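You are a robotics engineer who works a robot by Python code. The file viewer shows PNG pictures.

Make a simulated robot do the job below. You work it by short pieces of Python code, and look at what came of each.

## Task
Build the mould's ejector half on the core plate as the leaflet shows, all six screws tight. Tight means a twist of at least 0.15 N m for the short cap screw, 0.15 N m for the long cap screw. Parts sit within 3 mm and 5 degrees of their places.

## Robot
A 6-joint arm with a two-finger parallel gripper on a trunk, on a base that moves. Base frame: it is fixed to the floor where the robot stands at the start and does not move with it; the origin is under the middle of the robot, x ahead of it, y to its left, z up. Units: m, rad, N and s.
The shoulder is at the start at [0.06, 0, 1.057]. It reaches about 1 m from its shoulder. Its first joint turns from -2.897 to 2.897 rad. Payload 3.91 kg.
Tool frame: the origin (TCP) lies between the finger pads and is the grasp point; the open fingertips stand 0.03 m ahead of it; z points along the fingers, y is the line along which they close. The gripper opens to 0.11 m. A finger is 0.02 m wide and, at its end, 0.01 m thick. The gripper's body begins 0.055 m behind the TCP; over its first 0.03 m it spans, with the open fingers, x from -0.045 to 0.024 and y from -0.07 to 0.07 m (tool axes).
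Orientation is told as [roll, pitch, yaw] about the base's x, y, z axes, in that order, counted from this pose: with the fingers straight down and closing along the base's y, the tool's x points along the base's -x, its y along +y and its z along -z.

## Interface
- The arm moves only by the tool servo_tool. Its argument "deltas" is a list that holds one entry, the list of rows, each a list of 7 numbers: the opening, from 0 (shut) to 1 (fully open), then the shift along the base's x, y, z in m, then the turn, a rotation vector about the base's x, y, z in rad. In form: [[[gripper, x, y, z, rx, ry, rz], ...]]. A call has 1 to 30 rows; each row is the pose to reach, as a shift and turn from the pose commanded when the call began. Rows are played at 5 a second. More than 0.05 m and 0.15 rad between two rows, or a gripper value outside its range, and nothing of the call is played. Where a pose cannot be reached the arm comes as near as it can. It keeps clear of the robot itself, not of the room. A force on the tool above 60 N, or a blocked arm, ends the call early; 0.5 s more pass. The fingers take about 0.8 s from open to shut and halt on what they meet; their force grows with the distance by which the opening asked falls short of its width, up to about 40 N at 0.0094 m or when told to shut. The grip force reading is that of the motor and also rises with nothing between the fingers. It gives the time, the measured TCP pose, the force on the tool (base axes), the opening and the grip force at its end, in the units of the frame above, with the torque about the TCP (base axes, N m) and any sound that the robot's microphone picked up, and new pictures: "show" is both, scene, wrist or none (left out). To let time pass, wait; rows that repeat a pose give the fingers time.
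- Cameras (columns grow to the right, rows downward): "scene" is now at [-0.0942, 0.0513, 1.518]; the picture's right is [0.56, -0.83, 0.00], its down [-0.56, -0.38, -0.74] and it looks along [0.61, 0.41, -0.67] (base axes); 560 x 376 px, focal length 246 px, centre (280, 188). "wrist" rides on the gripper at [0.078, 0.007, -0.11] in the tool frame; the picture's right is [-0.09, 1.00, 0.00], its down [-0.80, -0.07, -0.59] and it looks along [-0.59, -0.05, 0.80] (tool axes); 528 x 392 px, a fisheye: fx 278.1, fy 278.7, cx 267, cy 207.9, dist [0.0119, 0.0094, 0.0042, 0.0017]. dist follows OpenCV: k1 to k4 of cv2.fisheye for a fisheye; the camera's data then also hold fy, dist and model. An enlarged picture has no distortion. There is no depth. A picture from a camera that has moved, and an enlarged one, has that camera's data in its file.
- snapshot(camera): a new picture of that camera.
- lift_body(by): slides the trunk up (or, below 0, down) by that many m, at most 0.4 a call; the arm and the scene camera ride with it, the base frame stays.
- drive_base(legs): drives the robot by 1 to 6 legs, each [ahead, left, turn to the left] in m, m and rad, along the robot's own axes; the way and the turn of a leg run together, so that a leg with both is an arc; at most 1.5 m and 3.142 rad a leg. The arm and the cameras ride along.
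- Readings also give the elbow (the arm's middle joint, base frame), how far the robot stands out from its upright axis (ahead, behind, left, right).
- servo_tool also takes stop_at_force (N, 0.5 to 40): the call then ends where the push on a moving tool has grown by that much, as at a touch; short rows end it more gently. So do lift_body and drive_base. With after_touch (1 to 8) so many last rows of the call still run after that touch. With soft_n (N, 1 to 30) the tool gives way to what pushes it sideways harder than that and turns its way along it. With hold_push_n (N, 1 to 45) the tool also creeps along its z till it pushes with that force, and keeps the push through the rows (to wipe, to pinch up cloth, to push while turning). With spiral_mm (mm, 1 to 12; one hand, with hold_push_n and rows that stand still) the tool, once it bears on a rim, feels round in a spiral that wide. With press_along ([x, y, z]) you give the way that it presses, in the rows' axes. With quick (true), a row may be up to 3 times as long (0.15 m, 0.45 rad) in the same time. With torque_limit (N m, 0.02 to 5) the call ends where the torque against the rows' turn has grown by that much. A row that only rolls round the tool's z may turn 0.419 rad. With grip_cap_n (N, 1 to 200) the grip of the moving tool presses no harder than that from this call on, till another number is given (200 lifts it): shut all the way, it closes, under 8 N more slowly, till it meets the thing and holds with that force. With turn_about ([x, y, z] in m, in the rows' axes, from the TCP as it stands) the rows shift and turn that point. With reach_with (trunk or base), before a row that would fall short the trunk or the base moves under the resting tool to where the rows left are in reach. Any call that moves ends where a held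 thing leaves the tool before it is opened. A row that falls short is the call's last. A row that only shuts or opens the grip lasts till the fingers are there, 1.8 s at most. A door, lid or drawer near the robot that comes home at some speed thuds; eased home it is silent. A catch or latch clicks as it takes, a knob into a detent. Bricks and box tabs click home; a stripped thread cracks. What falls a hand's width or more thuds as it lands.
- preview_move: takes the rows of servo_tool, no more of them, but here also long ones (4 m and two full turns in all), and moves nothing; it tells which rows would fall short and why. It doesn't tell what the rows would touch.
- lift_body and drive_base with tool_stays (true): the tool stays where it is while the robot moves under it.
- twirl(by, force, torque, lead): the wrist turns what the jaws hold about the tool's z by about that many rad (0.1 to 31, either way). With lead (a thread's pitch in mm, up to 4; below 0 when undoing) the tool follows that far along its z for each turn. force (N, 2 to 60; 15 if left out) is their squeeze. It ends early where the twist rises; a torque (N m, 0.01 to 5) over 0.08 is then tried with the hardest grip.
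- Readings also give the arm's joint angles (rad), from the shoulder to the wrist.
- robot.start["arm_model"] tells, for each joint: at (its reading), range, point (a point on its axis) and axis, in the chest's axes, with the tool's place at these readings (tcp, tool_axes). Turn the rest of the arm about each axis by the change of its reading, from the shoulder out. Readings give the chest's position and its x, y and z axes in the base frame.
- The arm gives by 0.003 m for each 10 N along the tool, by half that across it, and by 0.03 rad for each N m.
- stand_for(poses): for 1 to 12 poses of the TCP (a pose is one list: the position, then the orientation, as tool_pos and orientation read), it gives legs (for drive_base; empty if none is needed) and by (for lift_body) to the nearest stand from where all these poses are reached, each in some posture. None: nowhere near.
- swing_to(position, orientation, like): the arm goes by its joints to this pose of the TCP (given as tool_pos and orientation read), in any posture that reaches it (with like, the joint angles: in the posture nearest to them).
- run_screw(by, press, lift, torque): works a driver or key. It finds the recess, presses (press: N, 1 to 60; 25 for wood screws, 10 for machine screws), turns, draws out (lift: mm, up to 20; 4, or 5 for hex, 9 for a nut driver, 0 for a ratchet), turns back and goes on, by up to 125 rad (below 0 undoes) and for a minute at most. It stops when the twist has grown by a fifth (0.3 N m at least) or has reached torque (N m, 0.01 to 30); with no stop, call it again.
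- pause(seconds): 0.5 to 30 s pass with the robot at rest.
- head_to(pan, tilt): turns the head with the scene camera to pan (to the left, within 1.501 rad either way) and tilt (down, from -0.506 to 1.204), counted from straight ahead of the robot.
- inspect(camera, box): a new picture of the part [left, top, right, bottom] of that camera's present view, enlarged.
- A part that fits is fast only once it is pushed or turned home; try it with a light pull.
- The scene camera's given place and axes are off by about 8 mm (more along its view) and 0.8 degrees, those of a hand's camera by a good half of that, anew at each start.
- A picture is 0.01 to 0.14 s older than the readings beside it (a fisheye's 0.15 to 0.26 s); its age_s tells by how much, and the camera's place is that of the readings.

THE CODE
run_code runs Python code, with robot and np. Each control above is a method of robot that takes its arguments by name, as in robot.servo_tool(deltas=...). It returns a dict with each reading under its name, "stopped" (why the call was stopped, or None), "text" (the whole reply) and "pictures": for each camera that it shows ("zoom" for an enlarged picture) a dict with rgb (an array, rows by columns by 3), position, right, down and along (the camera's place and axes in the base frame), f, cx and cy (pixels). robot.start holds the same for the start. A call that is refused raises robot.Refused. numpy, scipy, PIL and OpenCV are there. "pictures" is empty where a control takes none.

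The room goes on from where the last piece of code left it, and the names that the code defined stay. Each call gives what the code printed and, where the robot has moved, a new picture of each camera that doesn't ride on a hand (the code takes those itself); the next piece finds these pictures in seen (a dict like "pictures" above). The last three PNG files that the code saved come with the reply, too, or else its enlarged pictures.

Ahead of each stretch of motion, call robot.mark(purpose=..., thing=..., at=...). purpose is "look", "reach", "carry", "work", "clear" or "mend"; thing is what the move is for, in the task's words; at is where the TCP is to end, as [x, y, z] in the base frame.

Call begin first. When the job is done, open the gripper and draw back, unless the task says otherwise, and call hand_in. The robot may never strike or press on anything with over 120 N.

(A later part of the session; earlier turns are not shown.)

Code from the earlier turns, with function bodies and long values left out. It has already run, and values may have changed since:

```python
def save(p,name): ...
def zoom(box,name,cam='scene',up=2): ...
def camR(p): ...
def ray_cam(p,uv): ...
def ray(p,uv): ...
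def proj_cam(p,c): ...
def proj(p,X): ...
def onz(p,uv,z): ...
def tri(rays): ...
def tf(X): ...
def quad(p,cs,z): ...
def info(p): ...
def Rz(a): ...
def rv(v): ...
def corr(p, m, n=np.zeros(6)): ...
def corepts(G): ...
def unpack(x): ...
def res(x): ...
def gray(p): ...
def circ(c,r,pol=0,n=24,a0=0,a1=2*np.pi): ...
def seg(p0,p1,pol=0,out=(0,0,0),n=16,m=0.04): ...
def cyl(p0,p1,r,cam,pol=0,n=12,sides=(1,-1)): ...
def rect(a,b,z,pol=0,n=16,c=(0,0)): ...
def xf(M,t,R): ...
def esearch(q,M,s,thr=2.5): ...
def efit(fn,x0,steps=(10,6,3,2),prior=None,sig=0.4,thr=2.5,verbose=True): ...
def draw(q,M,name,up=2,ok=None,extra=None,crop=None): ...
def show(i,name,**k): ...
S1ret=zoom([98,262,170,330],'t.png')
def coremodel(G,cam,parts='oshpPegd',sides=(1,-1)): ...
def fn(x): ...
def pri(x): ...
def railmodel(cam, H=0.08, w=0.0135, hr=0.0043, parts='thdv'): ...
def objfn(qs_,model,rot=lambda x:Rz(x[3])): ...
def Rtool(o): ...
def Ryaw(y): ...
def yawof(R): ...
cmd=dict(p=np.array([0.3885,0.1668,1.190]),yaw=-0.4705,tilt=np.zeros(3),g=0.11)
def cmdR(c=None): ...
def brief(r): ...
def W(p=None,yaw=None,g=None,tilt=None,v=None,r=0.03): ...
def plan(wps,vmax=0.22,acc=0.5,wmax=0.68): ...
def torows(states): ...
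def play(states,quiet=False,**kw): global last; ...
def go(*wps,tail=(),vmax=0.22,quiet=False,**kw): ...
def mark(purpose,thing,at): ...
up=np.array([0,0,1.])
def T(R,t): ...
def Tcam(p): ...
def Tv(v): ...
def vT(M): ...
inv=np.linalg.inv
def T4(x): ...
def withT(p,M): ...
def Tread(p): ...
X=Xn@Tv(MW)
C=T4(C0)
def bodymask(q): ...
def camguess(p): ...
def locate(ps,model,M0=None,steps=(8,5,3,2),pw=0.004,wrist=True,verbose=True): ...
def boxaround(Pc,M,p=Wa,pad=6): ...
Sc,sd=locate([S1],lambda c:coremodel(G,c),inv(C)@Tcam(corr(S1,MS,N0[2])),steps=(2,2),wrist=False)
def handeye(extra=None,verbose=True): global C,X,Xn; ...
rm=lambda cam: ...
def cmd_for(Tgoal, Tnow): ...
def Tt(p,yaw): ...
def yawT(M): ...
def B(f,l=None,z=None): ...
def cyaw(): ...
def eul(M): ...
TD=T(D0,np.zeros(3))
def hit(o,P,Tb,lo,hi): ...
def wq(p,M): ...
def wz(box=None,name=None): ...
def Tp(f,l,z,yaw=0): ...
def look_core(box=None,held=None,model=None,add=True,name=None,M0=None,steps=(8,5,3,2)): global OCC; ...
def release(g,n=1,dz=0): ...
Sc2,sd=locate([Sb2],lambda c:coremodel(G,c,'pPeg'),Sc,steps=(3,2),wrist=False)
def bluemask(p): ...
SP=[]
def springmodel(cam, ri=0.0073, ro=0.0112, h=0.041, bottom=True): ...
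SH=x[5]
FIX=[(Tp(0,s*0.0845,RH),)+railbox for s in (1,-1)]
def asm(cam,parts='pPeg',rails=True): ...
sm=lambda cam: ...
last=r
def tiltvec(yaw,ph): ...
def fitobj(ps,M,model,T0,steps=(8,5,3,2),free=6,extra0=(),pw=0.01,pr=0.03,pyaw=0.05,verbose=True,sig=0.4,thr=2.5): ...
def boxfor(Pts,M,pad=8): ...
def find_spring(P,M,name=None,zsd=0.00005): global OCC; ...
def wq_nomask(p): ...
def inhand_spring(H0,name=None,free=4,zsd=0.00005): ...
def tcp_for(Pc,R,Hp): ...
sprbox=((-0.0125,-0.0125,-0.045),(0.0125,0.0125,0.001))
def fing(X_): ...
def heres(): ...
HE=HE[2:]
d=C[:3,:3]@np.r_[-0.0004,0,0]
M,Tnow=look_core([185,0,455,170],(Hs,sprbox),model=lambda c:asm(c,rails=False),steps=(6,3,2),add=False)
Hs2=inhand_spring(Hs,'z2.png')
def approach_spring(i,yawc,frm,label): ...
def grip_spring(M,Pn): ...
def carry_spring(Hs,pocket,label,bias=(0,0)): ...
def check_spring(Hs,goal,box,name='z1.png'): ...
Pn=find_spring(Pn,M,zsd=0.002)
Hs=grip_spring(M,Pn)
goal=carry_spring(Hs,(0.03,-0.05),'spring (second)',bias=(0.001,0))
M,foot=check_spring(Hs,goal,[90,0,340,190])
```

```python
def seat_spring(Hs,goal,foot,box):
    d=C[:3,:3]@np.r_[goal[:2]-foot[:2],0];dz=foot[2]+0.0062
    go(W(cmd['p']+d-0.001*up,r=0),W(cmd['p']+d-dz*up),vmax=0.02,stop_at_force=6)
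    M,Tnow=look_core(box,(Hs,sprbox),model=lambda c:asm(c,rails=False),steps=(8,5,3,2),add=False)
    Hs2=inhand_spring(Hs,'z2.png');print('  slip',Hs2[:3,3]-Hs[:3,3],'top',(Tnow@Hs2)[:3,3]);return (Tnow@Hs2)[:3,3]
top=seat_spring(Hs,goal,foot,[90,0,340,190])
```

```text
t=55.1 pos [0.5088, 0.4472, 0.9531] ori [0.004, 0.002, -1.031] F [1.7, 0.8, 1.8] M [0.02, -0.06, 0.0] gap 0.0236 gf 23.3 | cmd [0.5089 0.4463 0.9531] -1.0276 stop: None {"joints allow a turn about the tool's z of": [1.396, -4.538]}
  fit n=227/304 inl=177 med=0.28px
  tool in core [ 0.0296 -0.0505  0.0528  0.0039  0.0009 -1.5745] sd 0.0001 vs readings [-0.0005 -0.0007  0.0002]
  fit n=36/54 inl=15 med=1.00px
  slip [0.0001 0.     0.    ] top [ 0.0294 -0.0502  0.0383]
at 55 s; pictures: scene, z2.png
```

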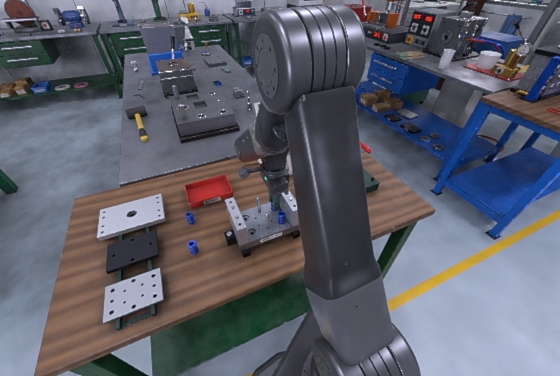

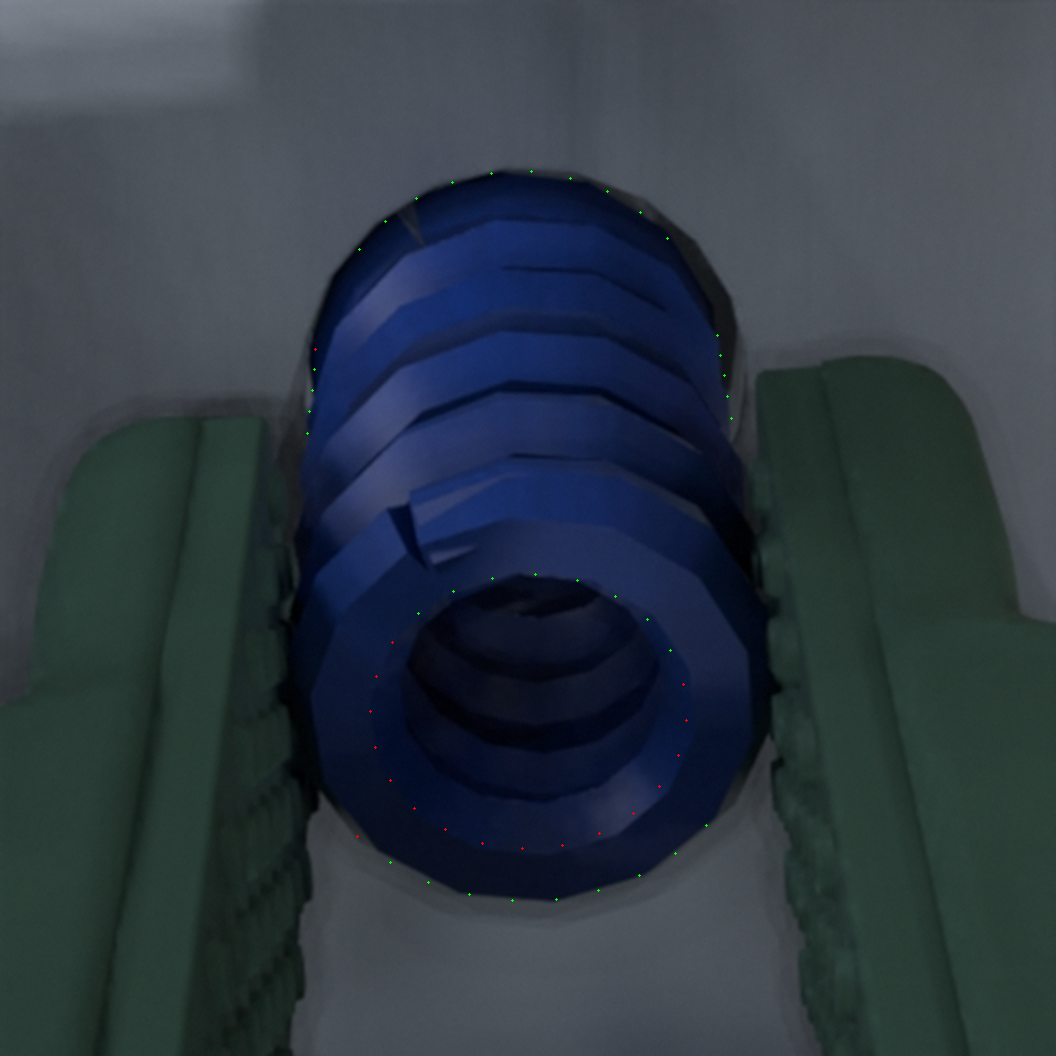

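```python
FIX.append((Tp(0.03,-0.05,0.038),)+sprbox);handeye(fing)
M,Pn=approach_spring(1,0.0,(0.03,-0.05),'spring (third)')
assert np.linalg.norm(Pn-SP[1])<0.006
Hs=grip_spring(M,Pn)
def carry_spring(Hs,pocket,label,yawc,bias=(0,0)):
    goal=np.array([pocket[0],pocket[1],SH-0.006]);yw=cyaw()+yawc;R=Ryaw(yw);b=np.r_[bias,0]
    mark('carry',label,tcp_for(goal,R,Hs[:3,3]))
    c0=(inv(C)@np.r_[cmd['p'],1])[:3];y1=cmd['yaw']+0.45*(yw-cmd['yaw'])
    go(W(cmd['p']+0.02*up,r=0.01),W(B(c0[0],c0[1]-0.01,0.16),y1,r=0.045),W(tcp_for(np.r_[goal[:2],0.146]+b,R,Hs[:3,3]),yw,r=0.028),W(tcp_for(goal+0.0105*up+b,R,Hs[:3,3])),tail=(None,))
    return goal
goal=carry_spring(Hs,(-0.03,0.05),'spring (third)',np.pi/2)
M,foot=check_spring(Hs,goal,[90,0,340,190])
```

```text
C [0.4576 0.4746 0.9005 0.5439] [0.0003 0.0002 0.0005 0.0014] 
X [ 0.0759  0.0045 -0.1148 -0.4864 -0.5269  1.6031] [0.0002 0.0004 0.0004 0.0005 0.001  0.0011] rms 1.0508907169495765
t=60.9 pos [0.3509, 0.6743, 0.9402] ori [-0.006, -0.002, 0.548] F [0.1, -0.6, -1.4] M [-0.01, -0.04, 0.01] gap 0.0417 gf 0.1 | cmd [0.3499 0.6734 0.9404] 0.5439 stop: None {"joints allow a turn about the tool's z of": [2.443, -3.491]}
  fit n=64/72 inl=32 med=0.80px
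  spring [ 0.01    0.2244 -0.008 ] moved [-0.0008 -0.0014  0.    ]
t=62.5 pos [0.3487, 0.6714, 0.9047] ori [0.001, 0.001, 0.547] F [0.7, 0.3, 0.0] M [0.0, -0.03, 0.01] gap 0.024 gf 24.8 | cmd [0.3491 0.6709 0.9049] 0.5439 stop: None {'mean force': [0.32, -0.6, -0.43], "joints allow a turn about the tool's z of": [2.443, -3.491]}
  fit n=48/54 inl=18 med=1.24px
  in hand [ 0.0007 -0.      0.0115]
t=67.1 pos [0.4055, 0.5036, 0.9598] ori [0.001, 0.006, 2.11] F [0.1, 0.4, -1.1] M [-0.05, 0.02, -0.01] gap 0.024 gf 24.3 | cmd [0.4057 0.5025 0.9596] 2.1147 stop: None {"joints allow a turn about the tool's z of": [4.189, -1.571]}
  fit n=182/304 inl=161 med=0.17px
  tool in core [-0.0302  0.0516  0.0582  0.0018  0.0035  1.5663] sd 0.00012 vs readings [-0.0005 -0.0013 -0.0007]
  foot [-0.0303  0.0506  0.0036] off [-0.0003  0.0006]
at 67 s; pictures: scene, z2.png, z1.png
```

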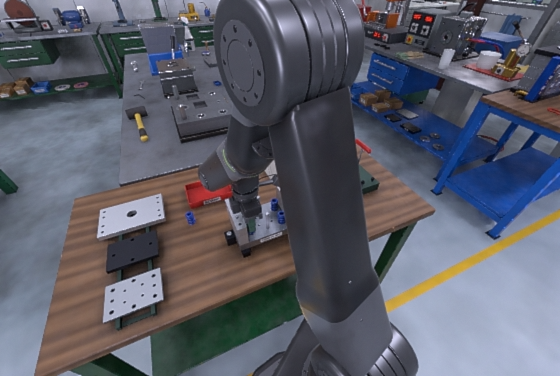

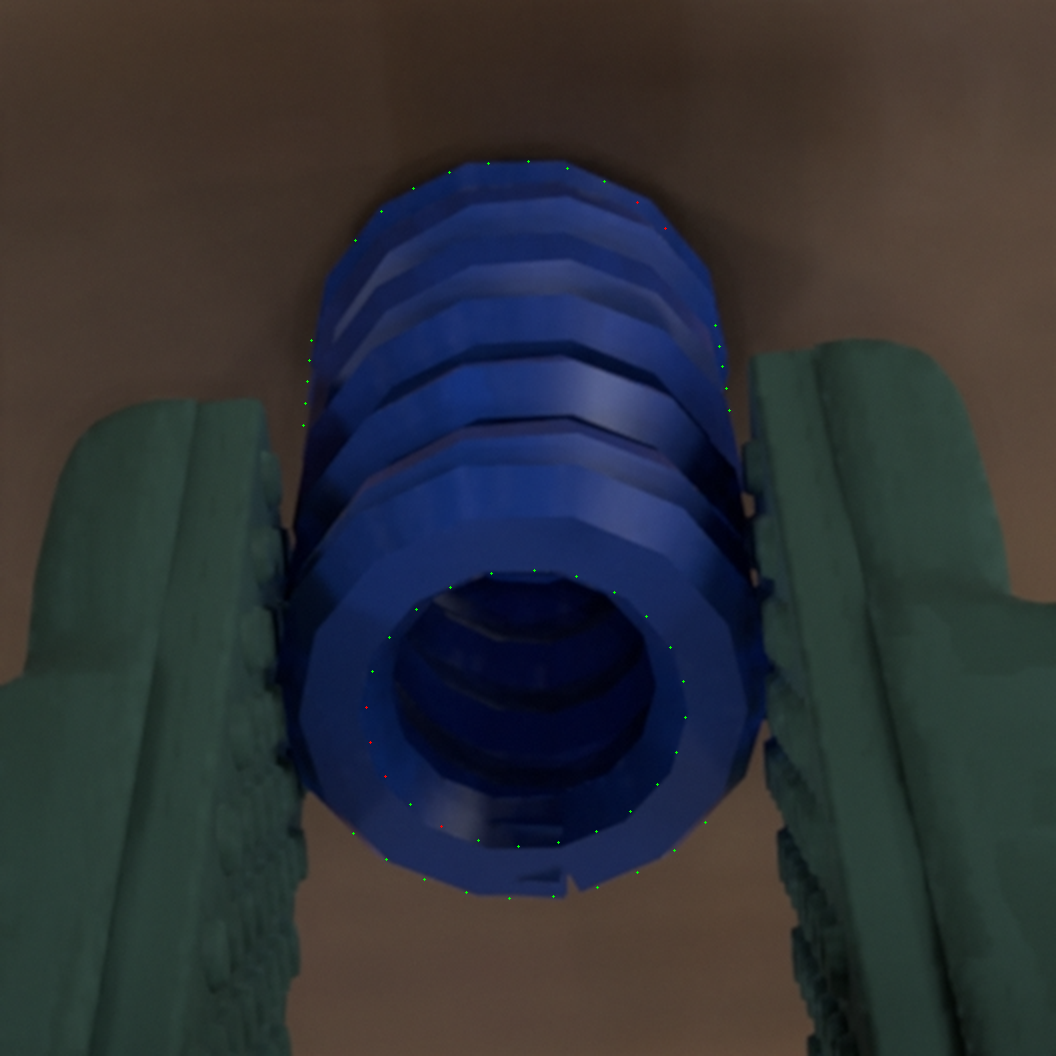

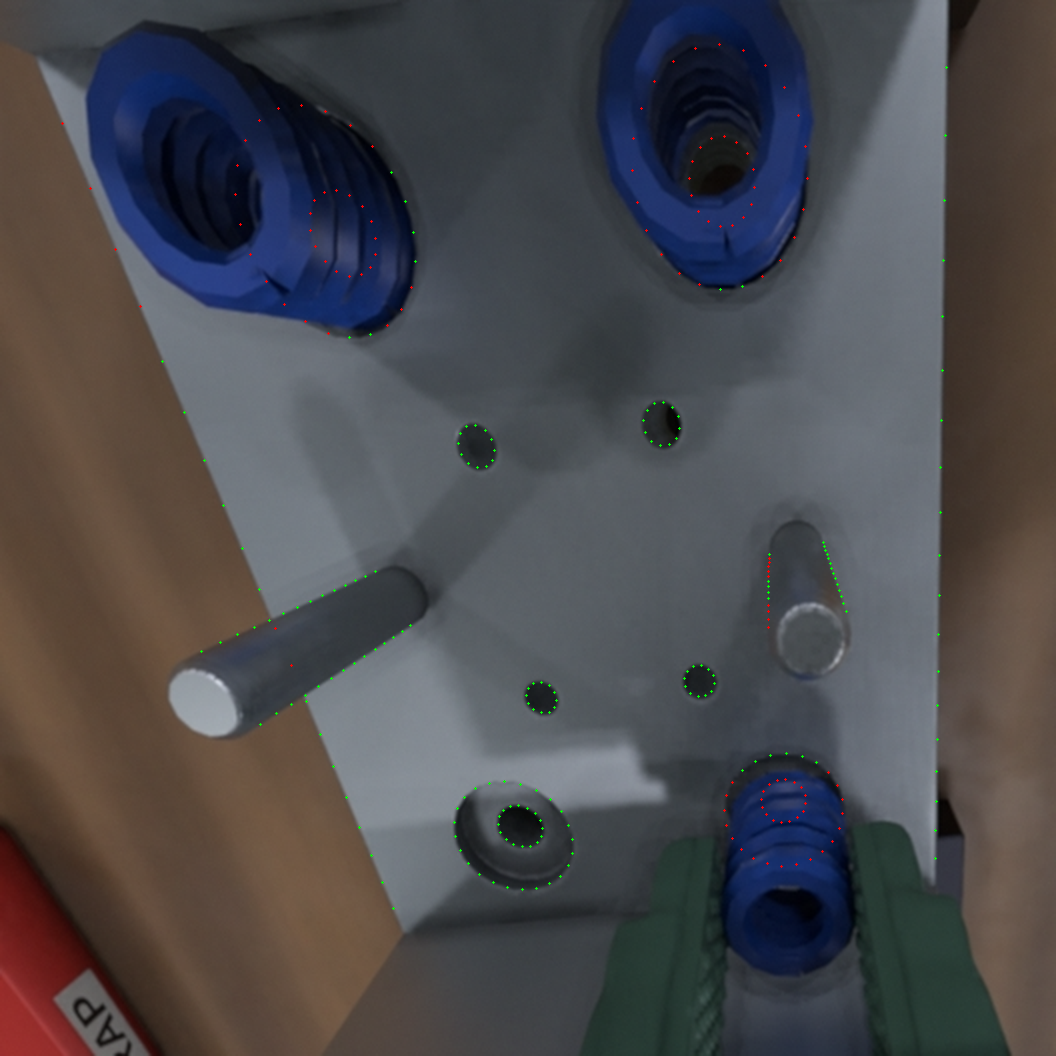

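```python
top=seat_spring(Hs,goal,foot,[90,0,340,190])
assert top[2]<0.0398 and np.linalg.norm(top[:2]-goal[:2])<0.0015 and not last['stopped']
FIX.append((Tp(-0.03,0.05,0.038),)+sprbox);handeye(fing)
M,Pn=approach_spring(0,np.pi/2,(-0.03,0.05),'spring (fourth)')
assert np.linalg.norm(Pn-SP[0])<0.006
Hs=grip_spring(M,Pn)
goal=carry_spring(Hs,(0.03,0.05),'spring (fourth)',np.pi/2)
M,foot=check_spring(Hs,goal,[185,0,440,190])
```

```text
t=68.0 pos [0.4052, 0.503, 0.9516] ori [-0.001, 0.006, 2.11] F [1.0, -0.2, 2.7] M [0.04, -0.06, 0.03] gap 0.024 gf 24.3 | cmd [0.4062 0.5021 0.9498] 2.1147 stop: None {"joints allow a turn about the tool's z of": [4.189, -1.571]}
  fit n=181/304 inl=155 med=0.17px
  tool in core [-0.0305  0.0514  0.052   0.0009  0.0039  1.566 ] sd 0.00012 vs readings [-0.0004 -0.0004  0.0009]
  fit n=38/54 inl=15 med=1.05px
  slip [ 0.0001 -0.0002  0.    ] top [-0.0303  0.0505  0.0406]
Traceback (most recent call last):
  File "code45", line 3, in <module>
    assert top[2]<0.0398 and np.linalg.norm(top[:2]-goal[:2])<0.0015 and not last['stopped']
           ^^^^^^^^^^^^^^^^^^^^^^^^^^^^^^^^^^^^^^^^^^^^^^^^^^^^^^^^^^^^^^^^^^^^^^^^^^^^^^^^^
AssertionError
at 68 s; pictures: scene, z2.png
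```

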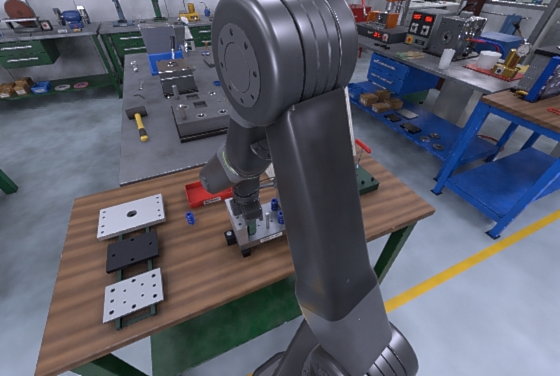

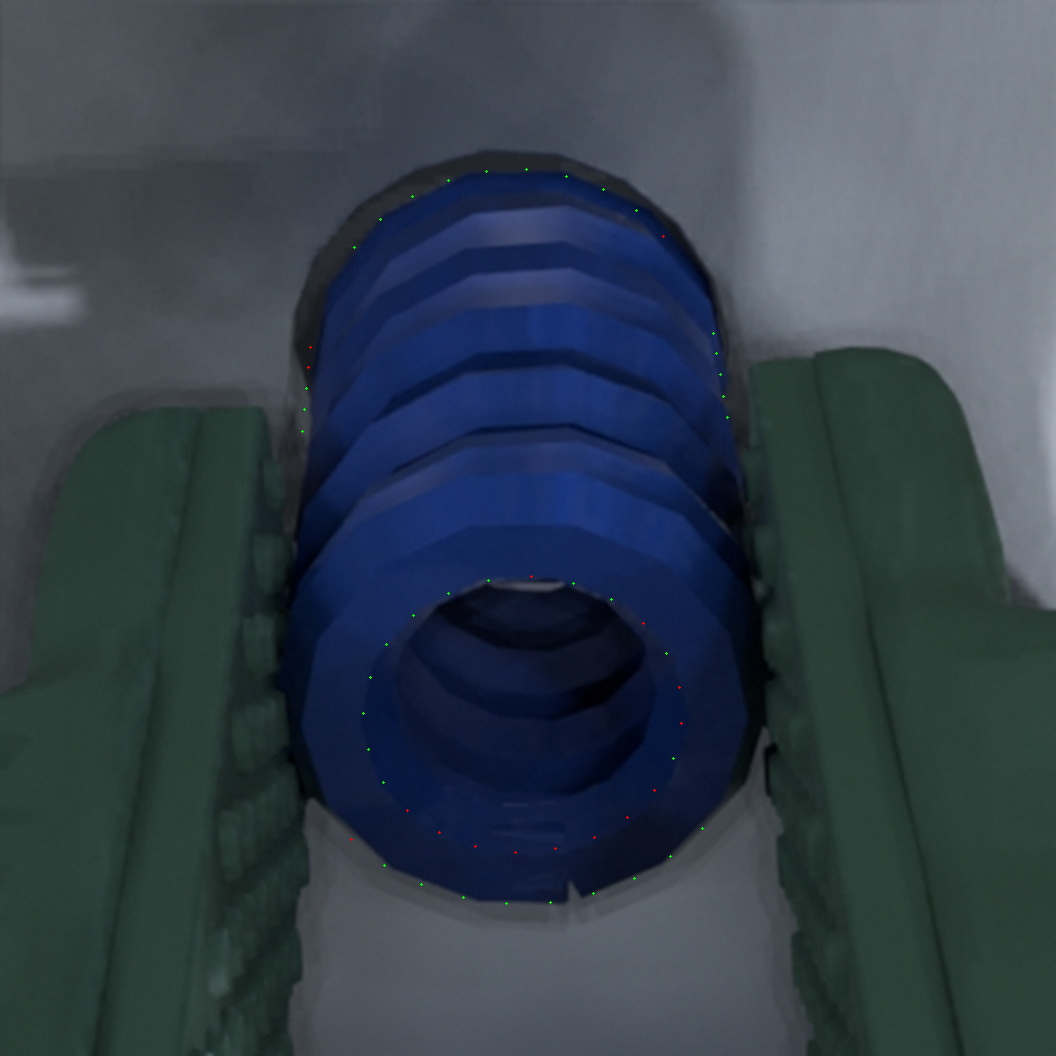

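```python
FIX.append((Tp(-0.03,0.05,0.038),)+sprbox);handeye(fing)
M,Pn=approach_spring(0,np.pi/2,(-0.03,0.05),'spring (fourth)')
assert np.linalg.norm(Pn-SP[0])<0.006
Hs=grip_spring(M,Pn)
goal=carry_spring(Hs,(0.03,0.05),'spring (fourth)',np.pi/2)
M,foot=check_spring(Hs,goal,[185,0,440,190])
```

```text
C [0.4575 0.4748 0.9006 0.5437] [0.0002 0.0002 0.0005 0.0014] 
X [ 0.0761  0.0046 -0.1148 -0.4866 -0.5271  1.6032] [0.0002 0.0004 0.0004 0.0004 0.001  0.0011] rms 1.0584123654630344
t=71.7 pos [0.4585, 0.7279, 0.9402] ori [-0.001, 0.002, 2.118] F [-0.4, 0.9, -0.5] M [-0.01, -0.01, -0.01] gap 0.0414 gf 0.1 | cmd [0.4597 0.7267 0.9405] 2.1145 stop: None {"joints allow a turn about the tool's z of": [4.014, -1.745]}
  fit n=67/72 inl=42 med=0.69px
  spring [ 0.1284  0.2143 -0.008 ] moved [-0.0037 -0.0001  0.    ]
t=73.4 pos [0.4563, 0.7227, 0.9053] ori [0.002, 0.005, 2.118] F [-0.4, -0.3, 0.6] M [0.05, -0.03, -0.01] gap 0.0238 gf 24.4 | cmd [0.4577 0.7229 0.9045] 2.1145 stop: None {'mean force': [-0.17, 0.36, -0.15], "joints allow a turn about the tool's z of": [4.014, -1.745]}
  fit n=47/54 inl=24 med=0.79px
  in hand [ 0.0001 -0.0001  0.0115]
t=76.4 pos [0.4577, 0.534, 0.9596] ori [0.002, 0.005, 2.118] F [-0.2, 0.7, -0.1] M [-0.02, -0.04, 0.0] gap 0.0239 gf 24.2 | cmd [0.4571 0.5331 0.9597] 2.1145 stop: None {"joints allow a turn about the tool's z of": [4.363, -1.571]}
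  fit n=151/304 inl=122 med=0.18px
  tool in core [0.031  0.051  0.0596 0.0012 0.0027 1.5762] sd 0.00013 vs readings [ 0.0001 -0.0006  0.0005]
  foot [0.0311 0.0509 0.0049] off [0.0011 0.0009]
at 76 s; pictures: scene, z2.png, z1.png
```

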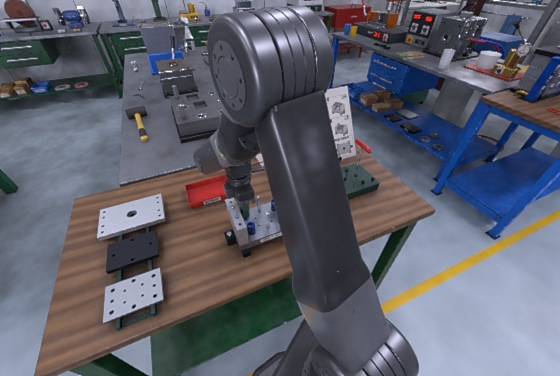

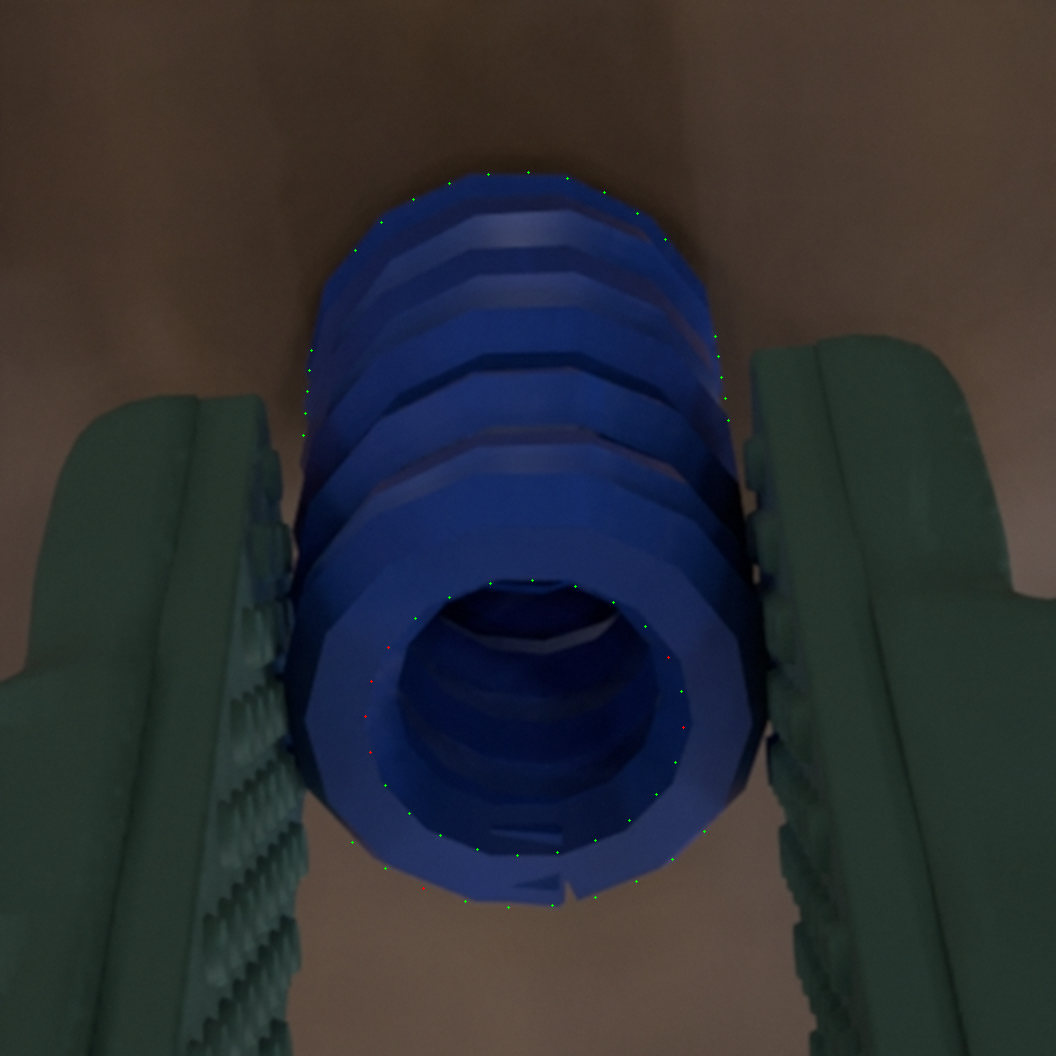

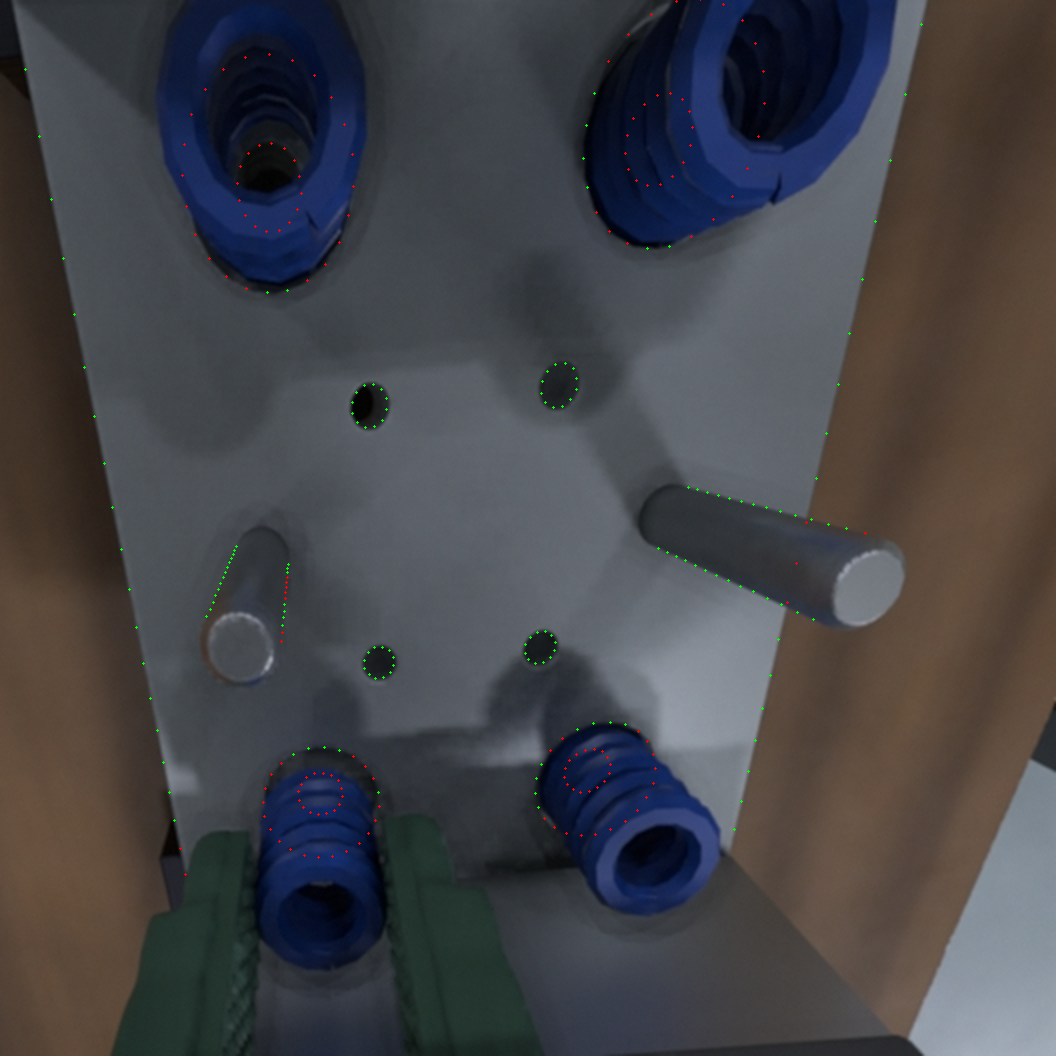

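```python
foot[2]-=0.0008
top=seat_spring(Hs,goal,foot,[185,0,440,190])
FIX.append((Tp(0.03,0.05,0.038),)+sprbox)
Sr=zoom([98,262,170,330],'t.png');gray(Sr)
def platemodel(cam,a=0.048,b=0.068,rp=0.0057,rg=0.0057,re=0.0035,rs=0.004,parts='opges',pol=1):
    o=[]
    if 'o' in parts:o.append(rect(a,b,0,0,20))
    for s in (1,-1):
        if 'g' in parts:o.append(circ((s*0.037,0,0),rg,pol,20))
        if 's' in parts:o.append(circ((0,s*0.05,0),rs,pol,16))
        for t in (1,-1):
            if 'p' in parts:o.append(circ((s*0.03,t*0.05,0),rp,pol,20))
            if 'e' in parts:o.append(circ((s*0.016,t*0.021,0),re,pol,14))
    return np.vstack(o)
q=withT(S1ret,Sc)
def native2zoom(p,uv): return (np.array(uv)-[280,188])*p['f']/246.3+[p['cx'],p['cy']]
cs=[onz(q,native2zoom(S1ret,np.array(c)/3),-0.03) for c in ((309,967),(490,897),(479,804),(316,858))];print(cs)
P=np.mean(cs,0)
RET=fitobj([S1ret],Sc,platemodel,Tp(*P),steps=(8,5,3,2,2),free=4,extra0=(0.048,0.068,0.0057,0.0057,0.0035,0.004));print(eul(RET),fitobj.x,efit.sd[:3]);show(0,'z1.png');RETD=fitobj.x.copy()
print('now',eul(fitobj([Sr],Sc2,lambda c:platemodel(c,*RETD),RET,free=4)))
```

```text
t=77.4 pos [0.4585, 0.5327, 0.9504] ori [0.0, 0.006, 2.118] F [2.5, -1.3, 4.6] M [-0.17, -0.02, 0.02] gap 0.0239 gf 24.6 | cmd [0.4566 0.5318 0.9494] 2.1145 stop: None {"joints allow a turn about the tool's z of": [4.363, -1.571]}
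  fit n=143/304 inl=112 med=0.22px
  tool in core [ 0.0291  0.0499  0.0503 -0.0009  0.0026  1.5763] sd 0.00011 vs readings [-0.0013  0.0002 -0.0002]
  fit n=36/54 inl=15 med=1.04px
  slip [-0. -0.  0.] top [0.0293 0.0498 0.0388]
[array([-0.1155,  0.4587, -0.03  ]), array([-0.1164,  0.3213, -0.03  ]), array([-0.0208,  0.3228, -0.03  ]), array([-0.0167,  0.4595, -0.03  ])]
  fit n=288/288 inl=288 med=0.10px
[-0.0701  0.39   -0.0267  0.      0.      0.0003] [0.048  0.0679 0.0054 0.0053 0.0034 0.0042] [0.0002 0.0001 0.0003]
  fit n=288/288 inl=288 med=0.12px
now [-0.0702  0.3897 -0.0265 -0.      0.      0.0002]
at 77 s; pictures: scene, z2.png, t.png, z1.png
```

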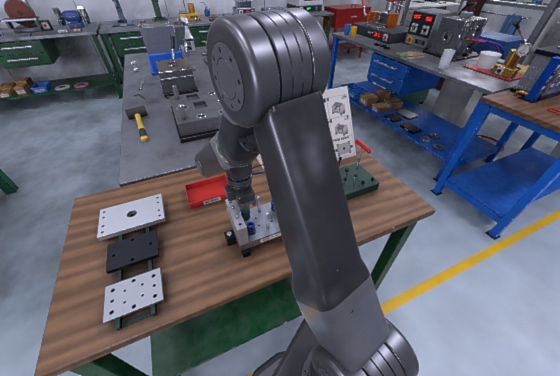

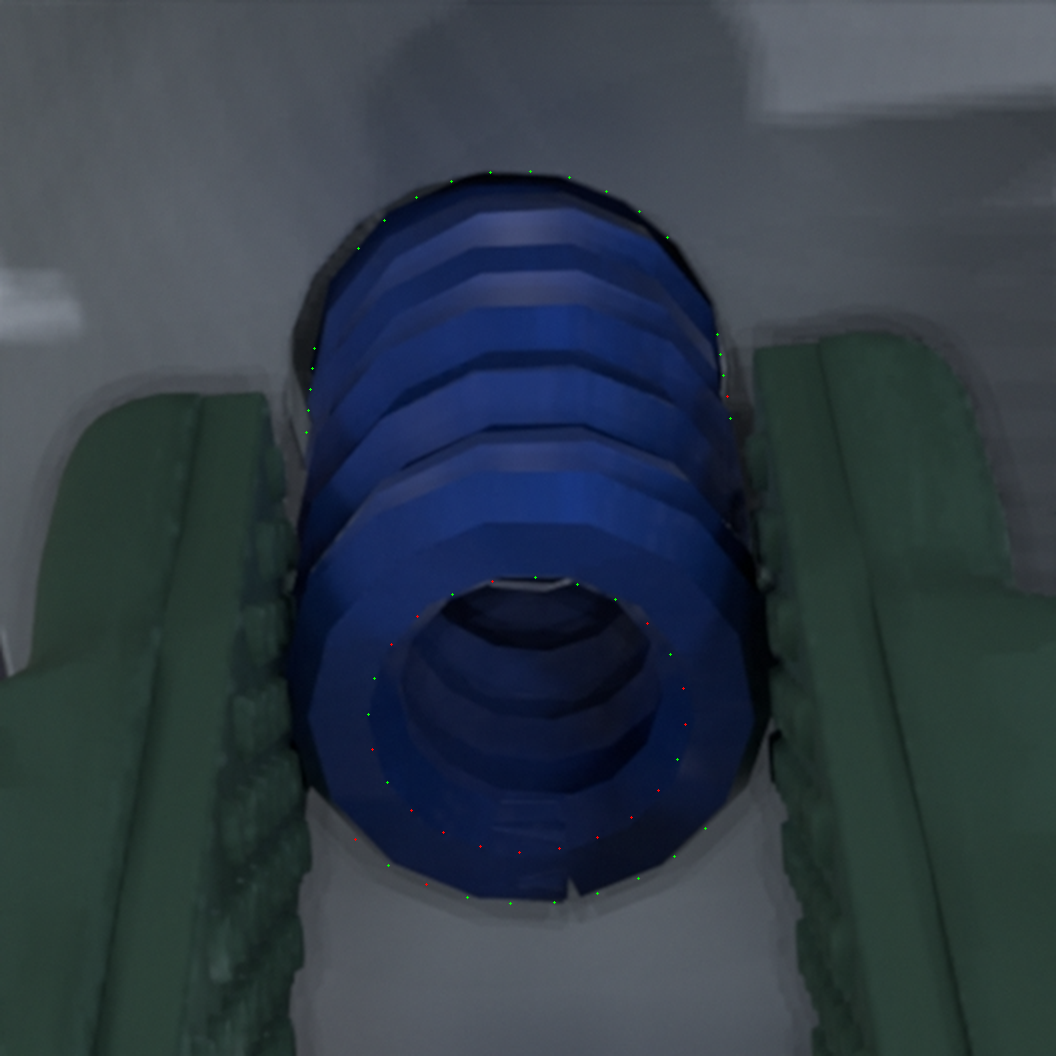

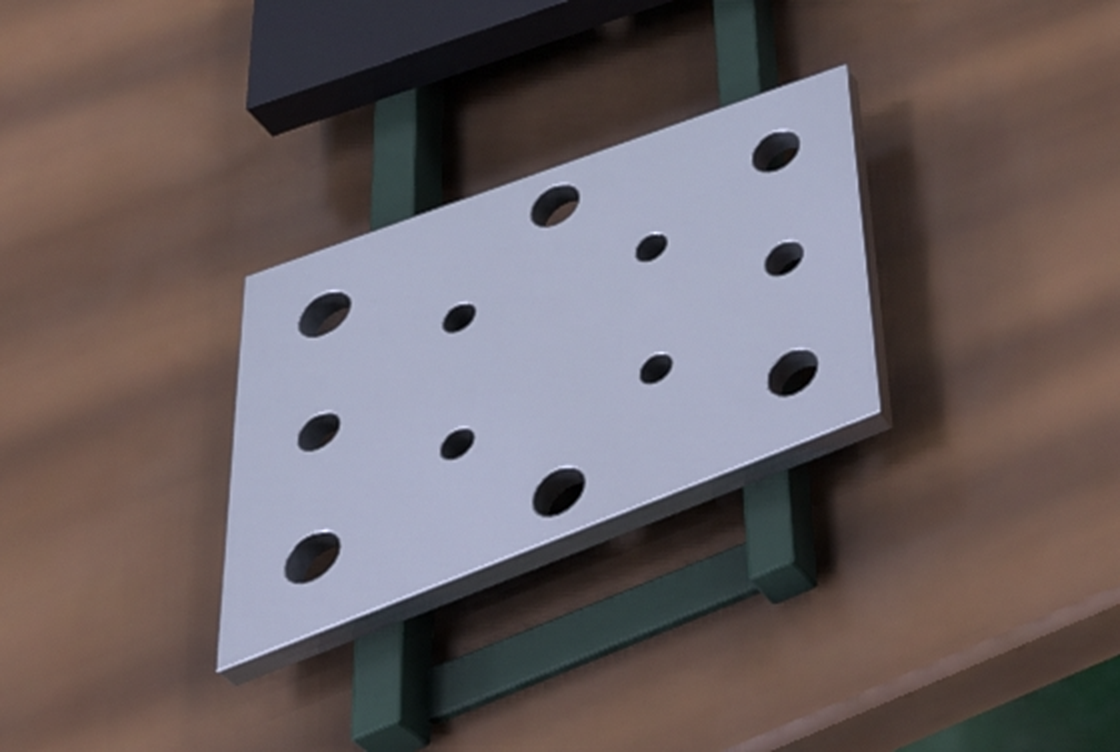

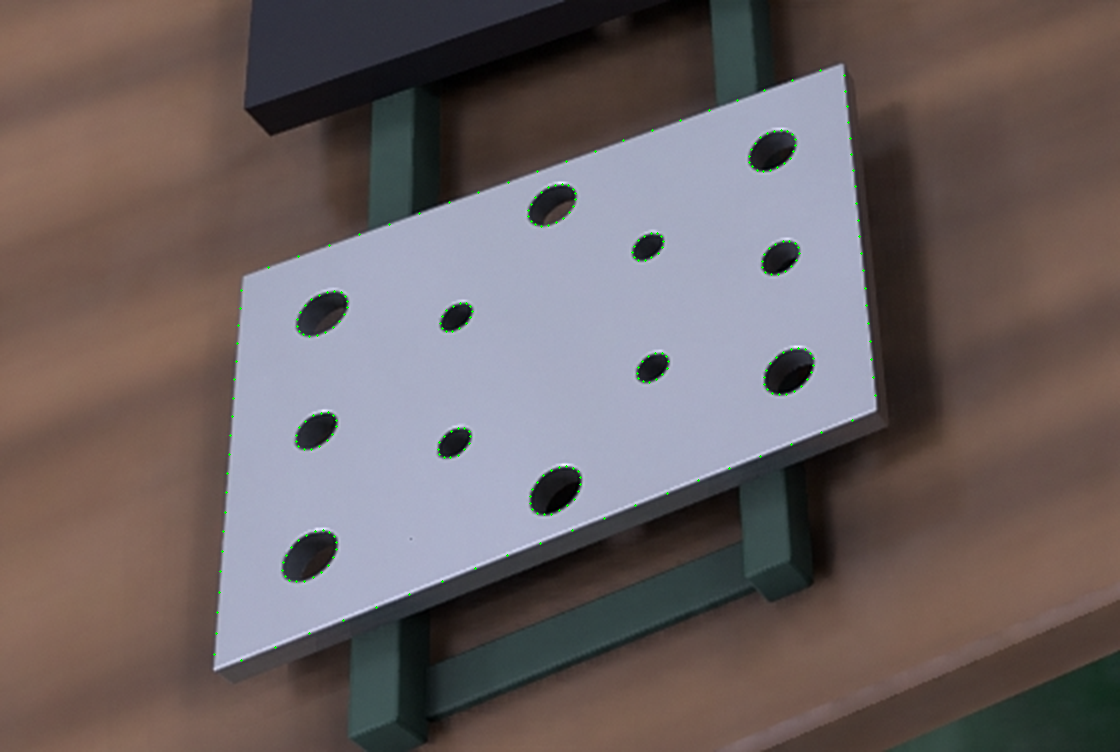

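```python
handeye(fing)
mark('clear','spring (fourth)',B(0.03,0.05,0.135));release(0.034,dz=0.0005)
P=RET[:3,3];mark('reach','retainer plate',B(P)+0.018*up)
go(W(cmd['p']+0.045*up,r=0.02),W(B(0.03,0.055,0.14),r=0.025),W(B(P[0],P[1]-0.05,0.125),cyaw()+np.pi/2,0.11,r=0.06),W(B(P)+0.052*up),tail=(None,))
Wd=wz(name='z2.png');M=camguess(Wd);OCC=[]
pm=lambda c:platemodel(c,*RETD)
Wp=wz([130,20,400,240]);Rn=fitobj([Wp],M,pm,RET,steps=(10,6,3,2));print(eul(Rn),efit.sd);show(0,'z1.png')
```

```text
C [0.4574 0.4748 0.9005 0.5437] [0.0002 0.0002 0.0005 0.0014] 
X [ 0.0761  0.0046 -0.1148 -0.4867 -0.5273  1.6031] [0.0002 0.0004 0.0004 0.0004 0.0009 0.0011] rms 1.0494225945382292
t=82.7 pos [0.1968, 0.772, 0.9264] ori [-0.001, 0.002, 2.118] F [0.7, 0.3, -0.2] M [0.0, 0.04, -0.03] gap 0.1074 gf 0.0 | cmd [0.1957 0.7723 0.9258] 2.1145 stop: None {"joints allow a turn about the tool's z of": [3.665, -2.269]}
  fit n=266/288 inl=261 med=0.13px
[-0.069   0.3883 -0.0263 -0.0018  0.0023  0.001 ] [0.     0.     0.0001 0.0012 0.0016 0.0004]
at 83 s; pictures: scene, z2.png, z1.png
```

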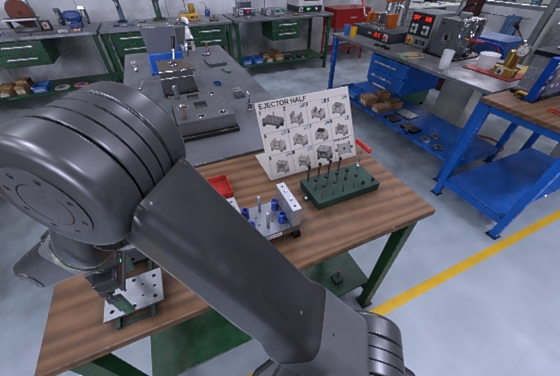

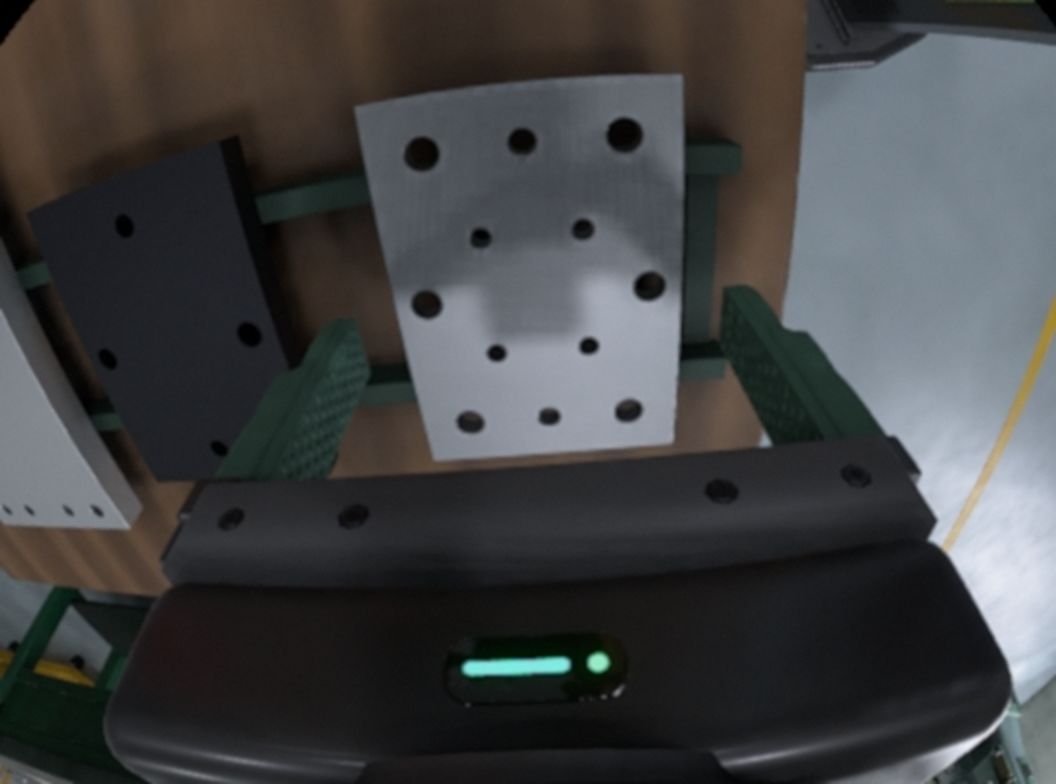

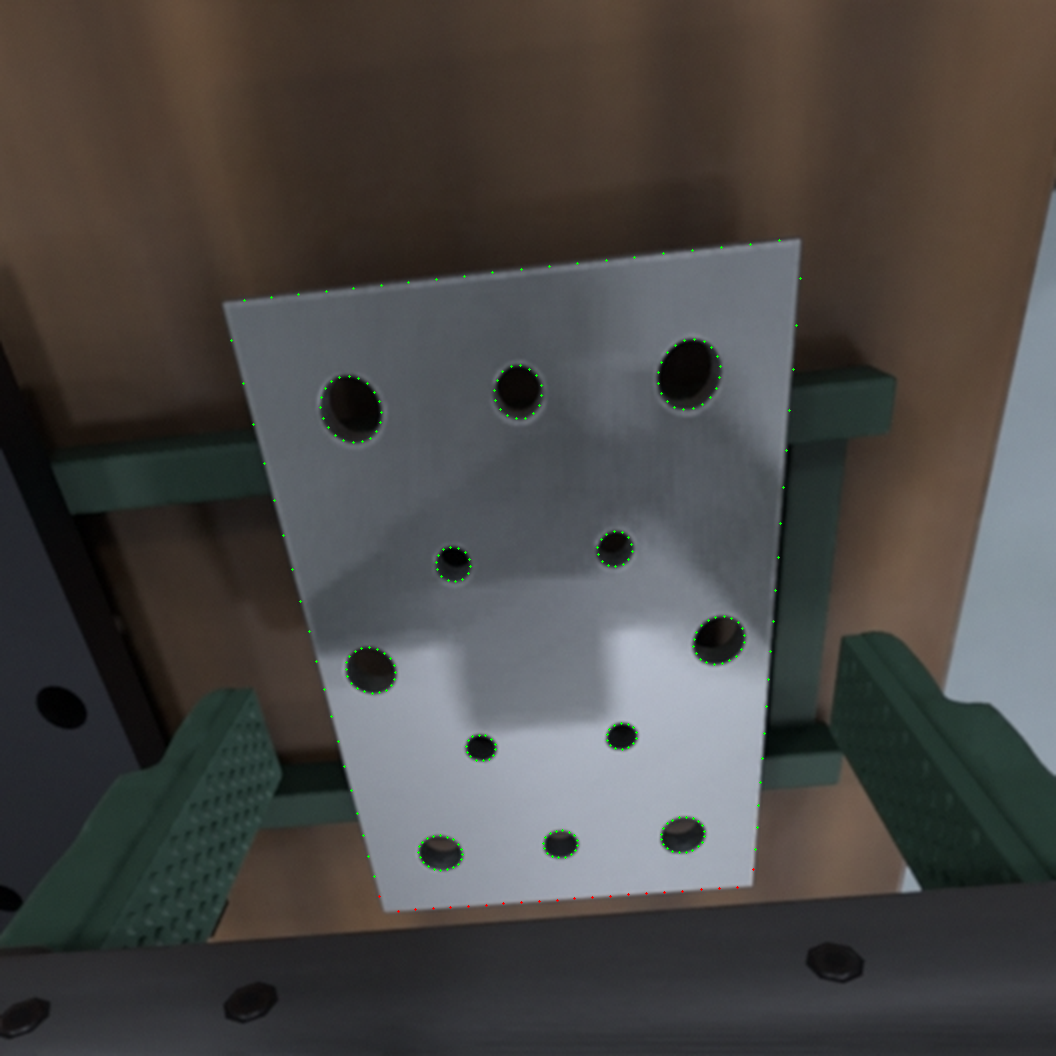

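```python
Sm=zoom([232,176,312,246],'z2.png');gray(Sm)
def smask(q,occ):
    q['mask']=lambda P,uv:~np.any([hit(q['position'],P,Tb,lo,hi) for Tb,lo,hi in occ],0);return q
Tnow=M@inv(X)
p,yw,tl=cmd_for(Tt(Rn[:3,3]+0.0175*up,yawT(Rn)+np.pi/2),Tnow);print(p,yw,tl)
go(W(p+0.022*up,yw),W(p),tail=(0.0,0.0),vmax=0.1)
assert 0.093<last['finger_gap']<0.098
OCC=[];Wp=wz([110,20,420,240]);Hp=fitobj([Wp],X,pm,X@inv(camguess(Wp))@Rn,steps=(10,6,3,2));print(eul(Hp@T(Rz(np.pi/2),np.zeros(3))@TD))
goalT=Tp(0,0,0.087)@inv(Hp)
mark('carry','retainer plate',B(0,0,0.065))
go(W(B(P[0],P[1]-0.01,0.135),r=0.08),W(B(0,0.0,0.13),r=0.015),W(B(goalT[:3,3])),tail=(None,))
Wd=wz(name='z1.png')
```

```text
[0.1967 0.7715 0.8912] 2.112802015126065 [0.0012 0.0029 0.    ]
t=84.8 pos [0.1969, 0.7706, 0.892] ori [-0.002, 0.004, 2.113] F [0.1, -1.8, 0.2] M [-0.29, 0.19, -0.02] gap 0.096 gf 40.0 | cmd [0.1967 0.7715 0.8912] 2.1128 stop: None {'mean force': [-0.68, -0.81, 2.96], "joints allow a turn about the tool's z of": [3.665, -2.269]}
  fit n=194/288 inl=189 med=0.15px
[-0.0003  0.0001  0.0179 -0.0021 -0.0035  0.0017]
t=88.9 pos [0.4572, 0.4738, 1.0055] ori [0.003, 0.003, 2.116] F [-0.6, 0.6, -8.5] M [-0.02, 0.03, 0.01] gap 0.096 gf 40.4 | cmd [0.4576 0.4747 1.0054] 2.1128 stop: None {"joints allow a turn about the tool's z of": [4.363, -1.571]}
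at 89 s; pictures: scene, z2.png, z1.png
```

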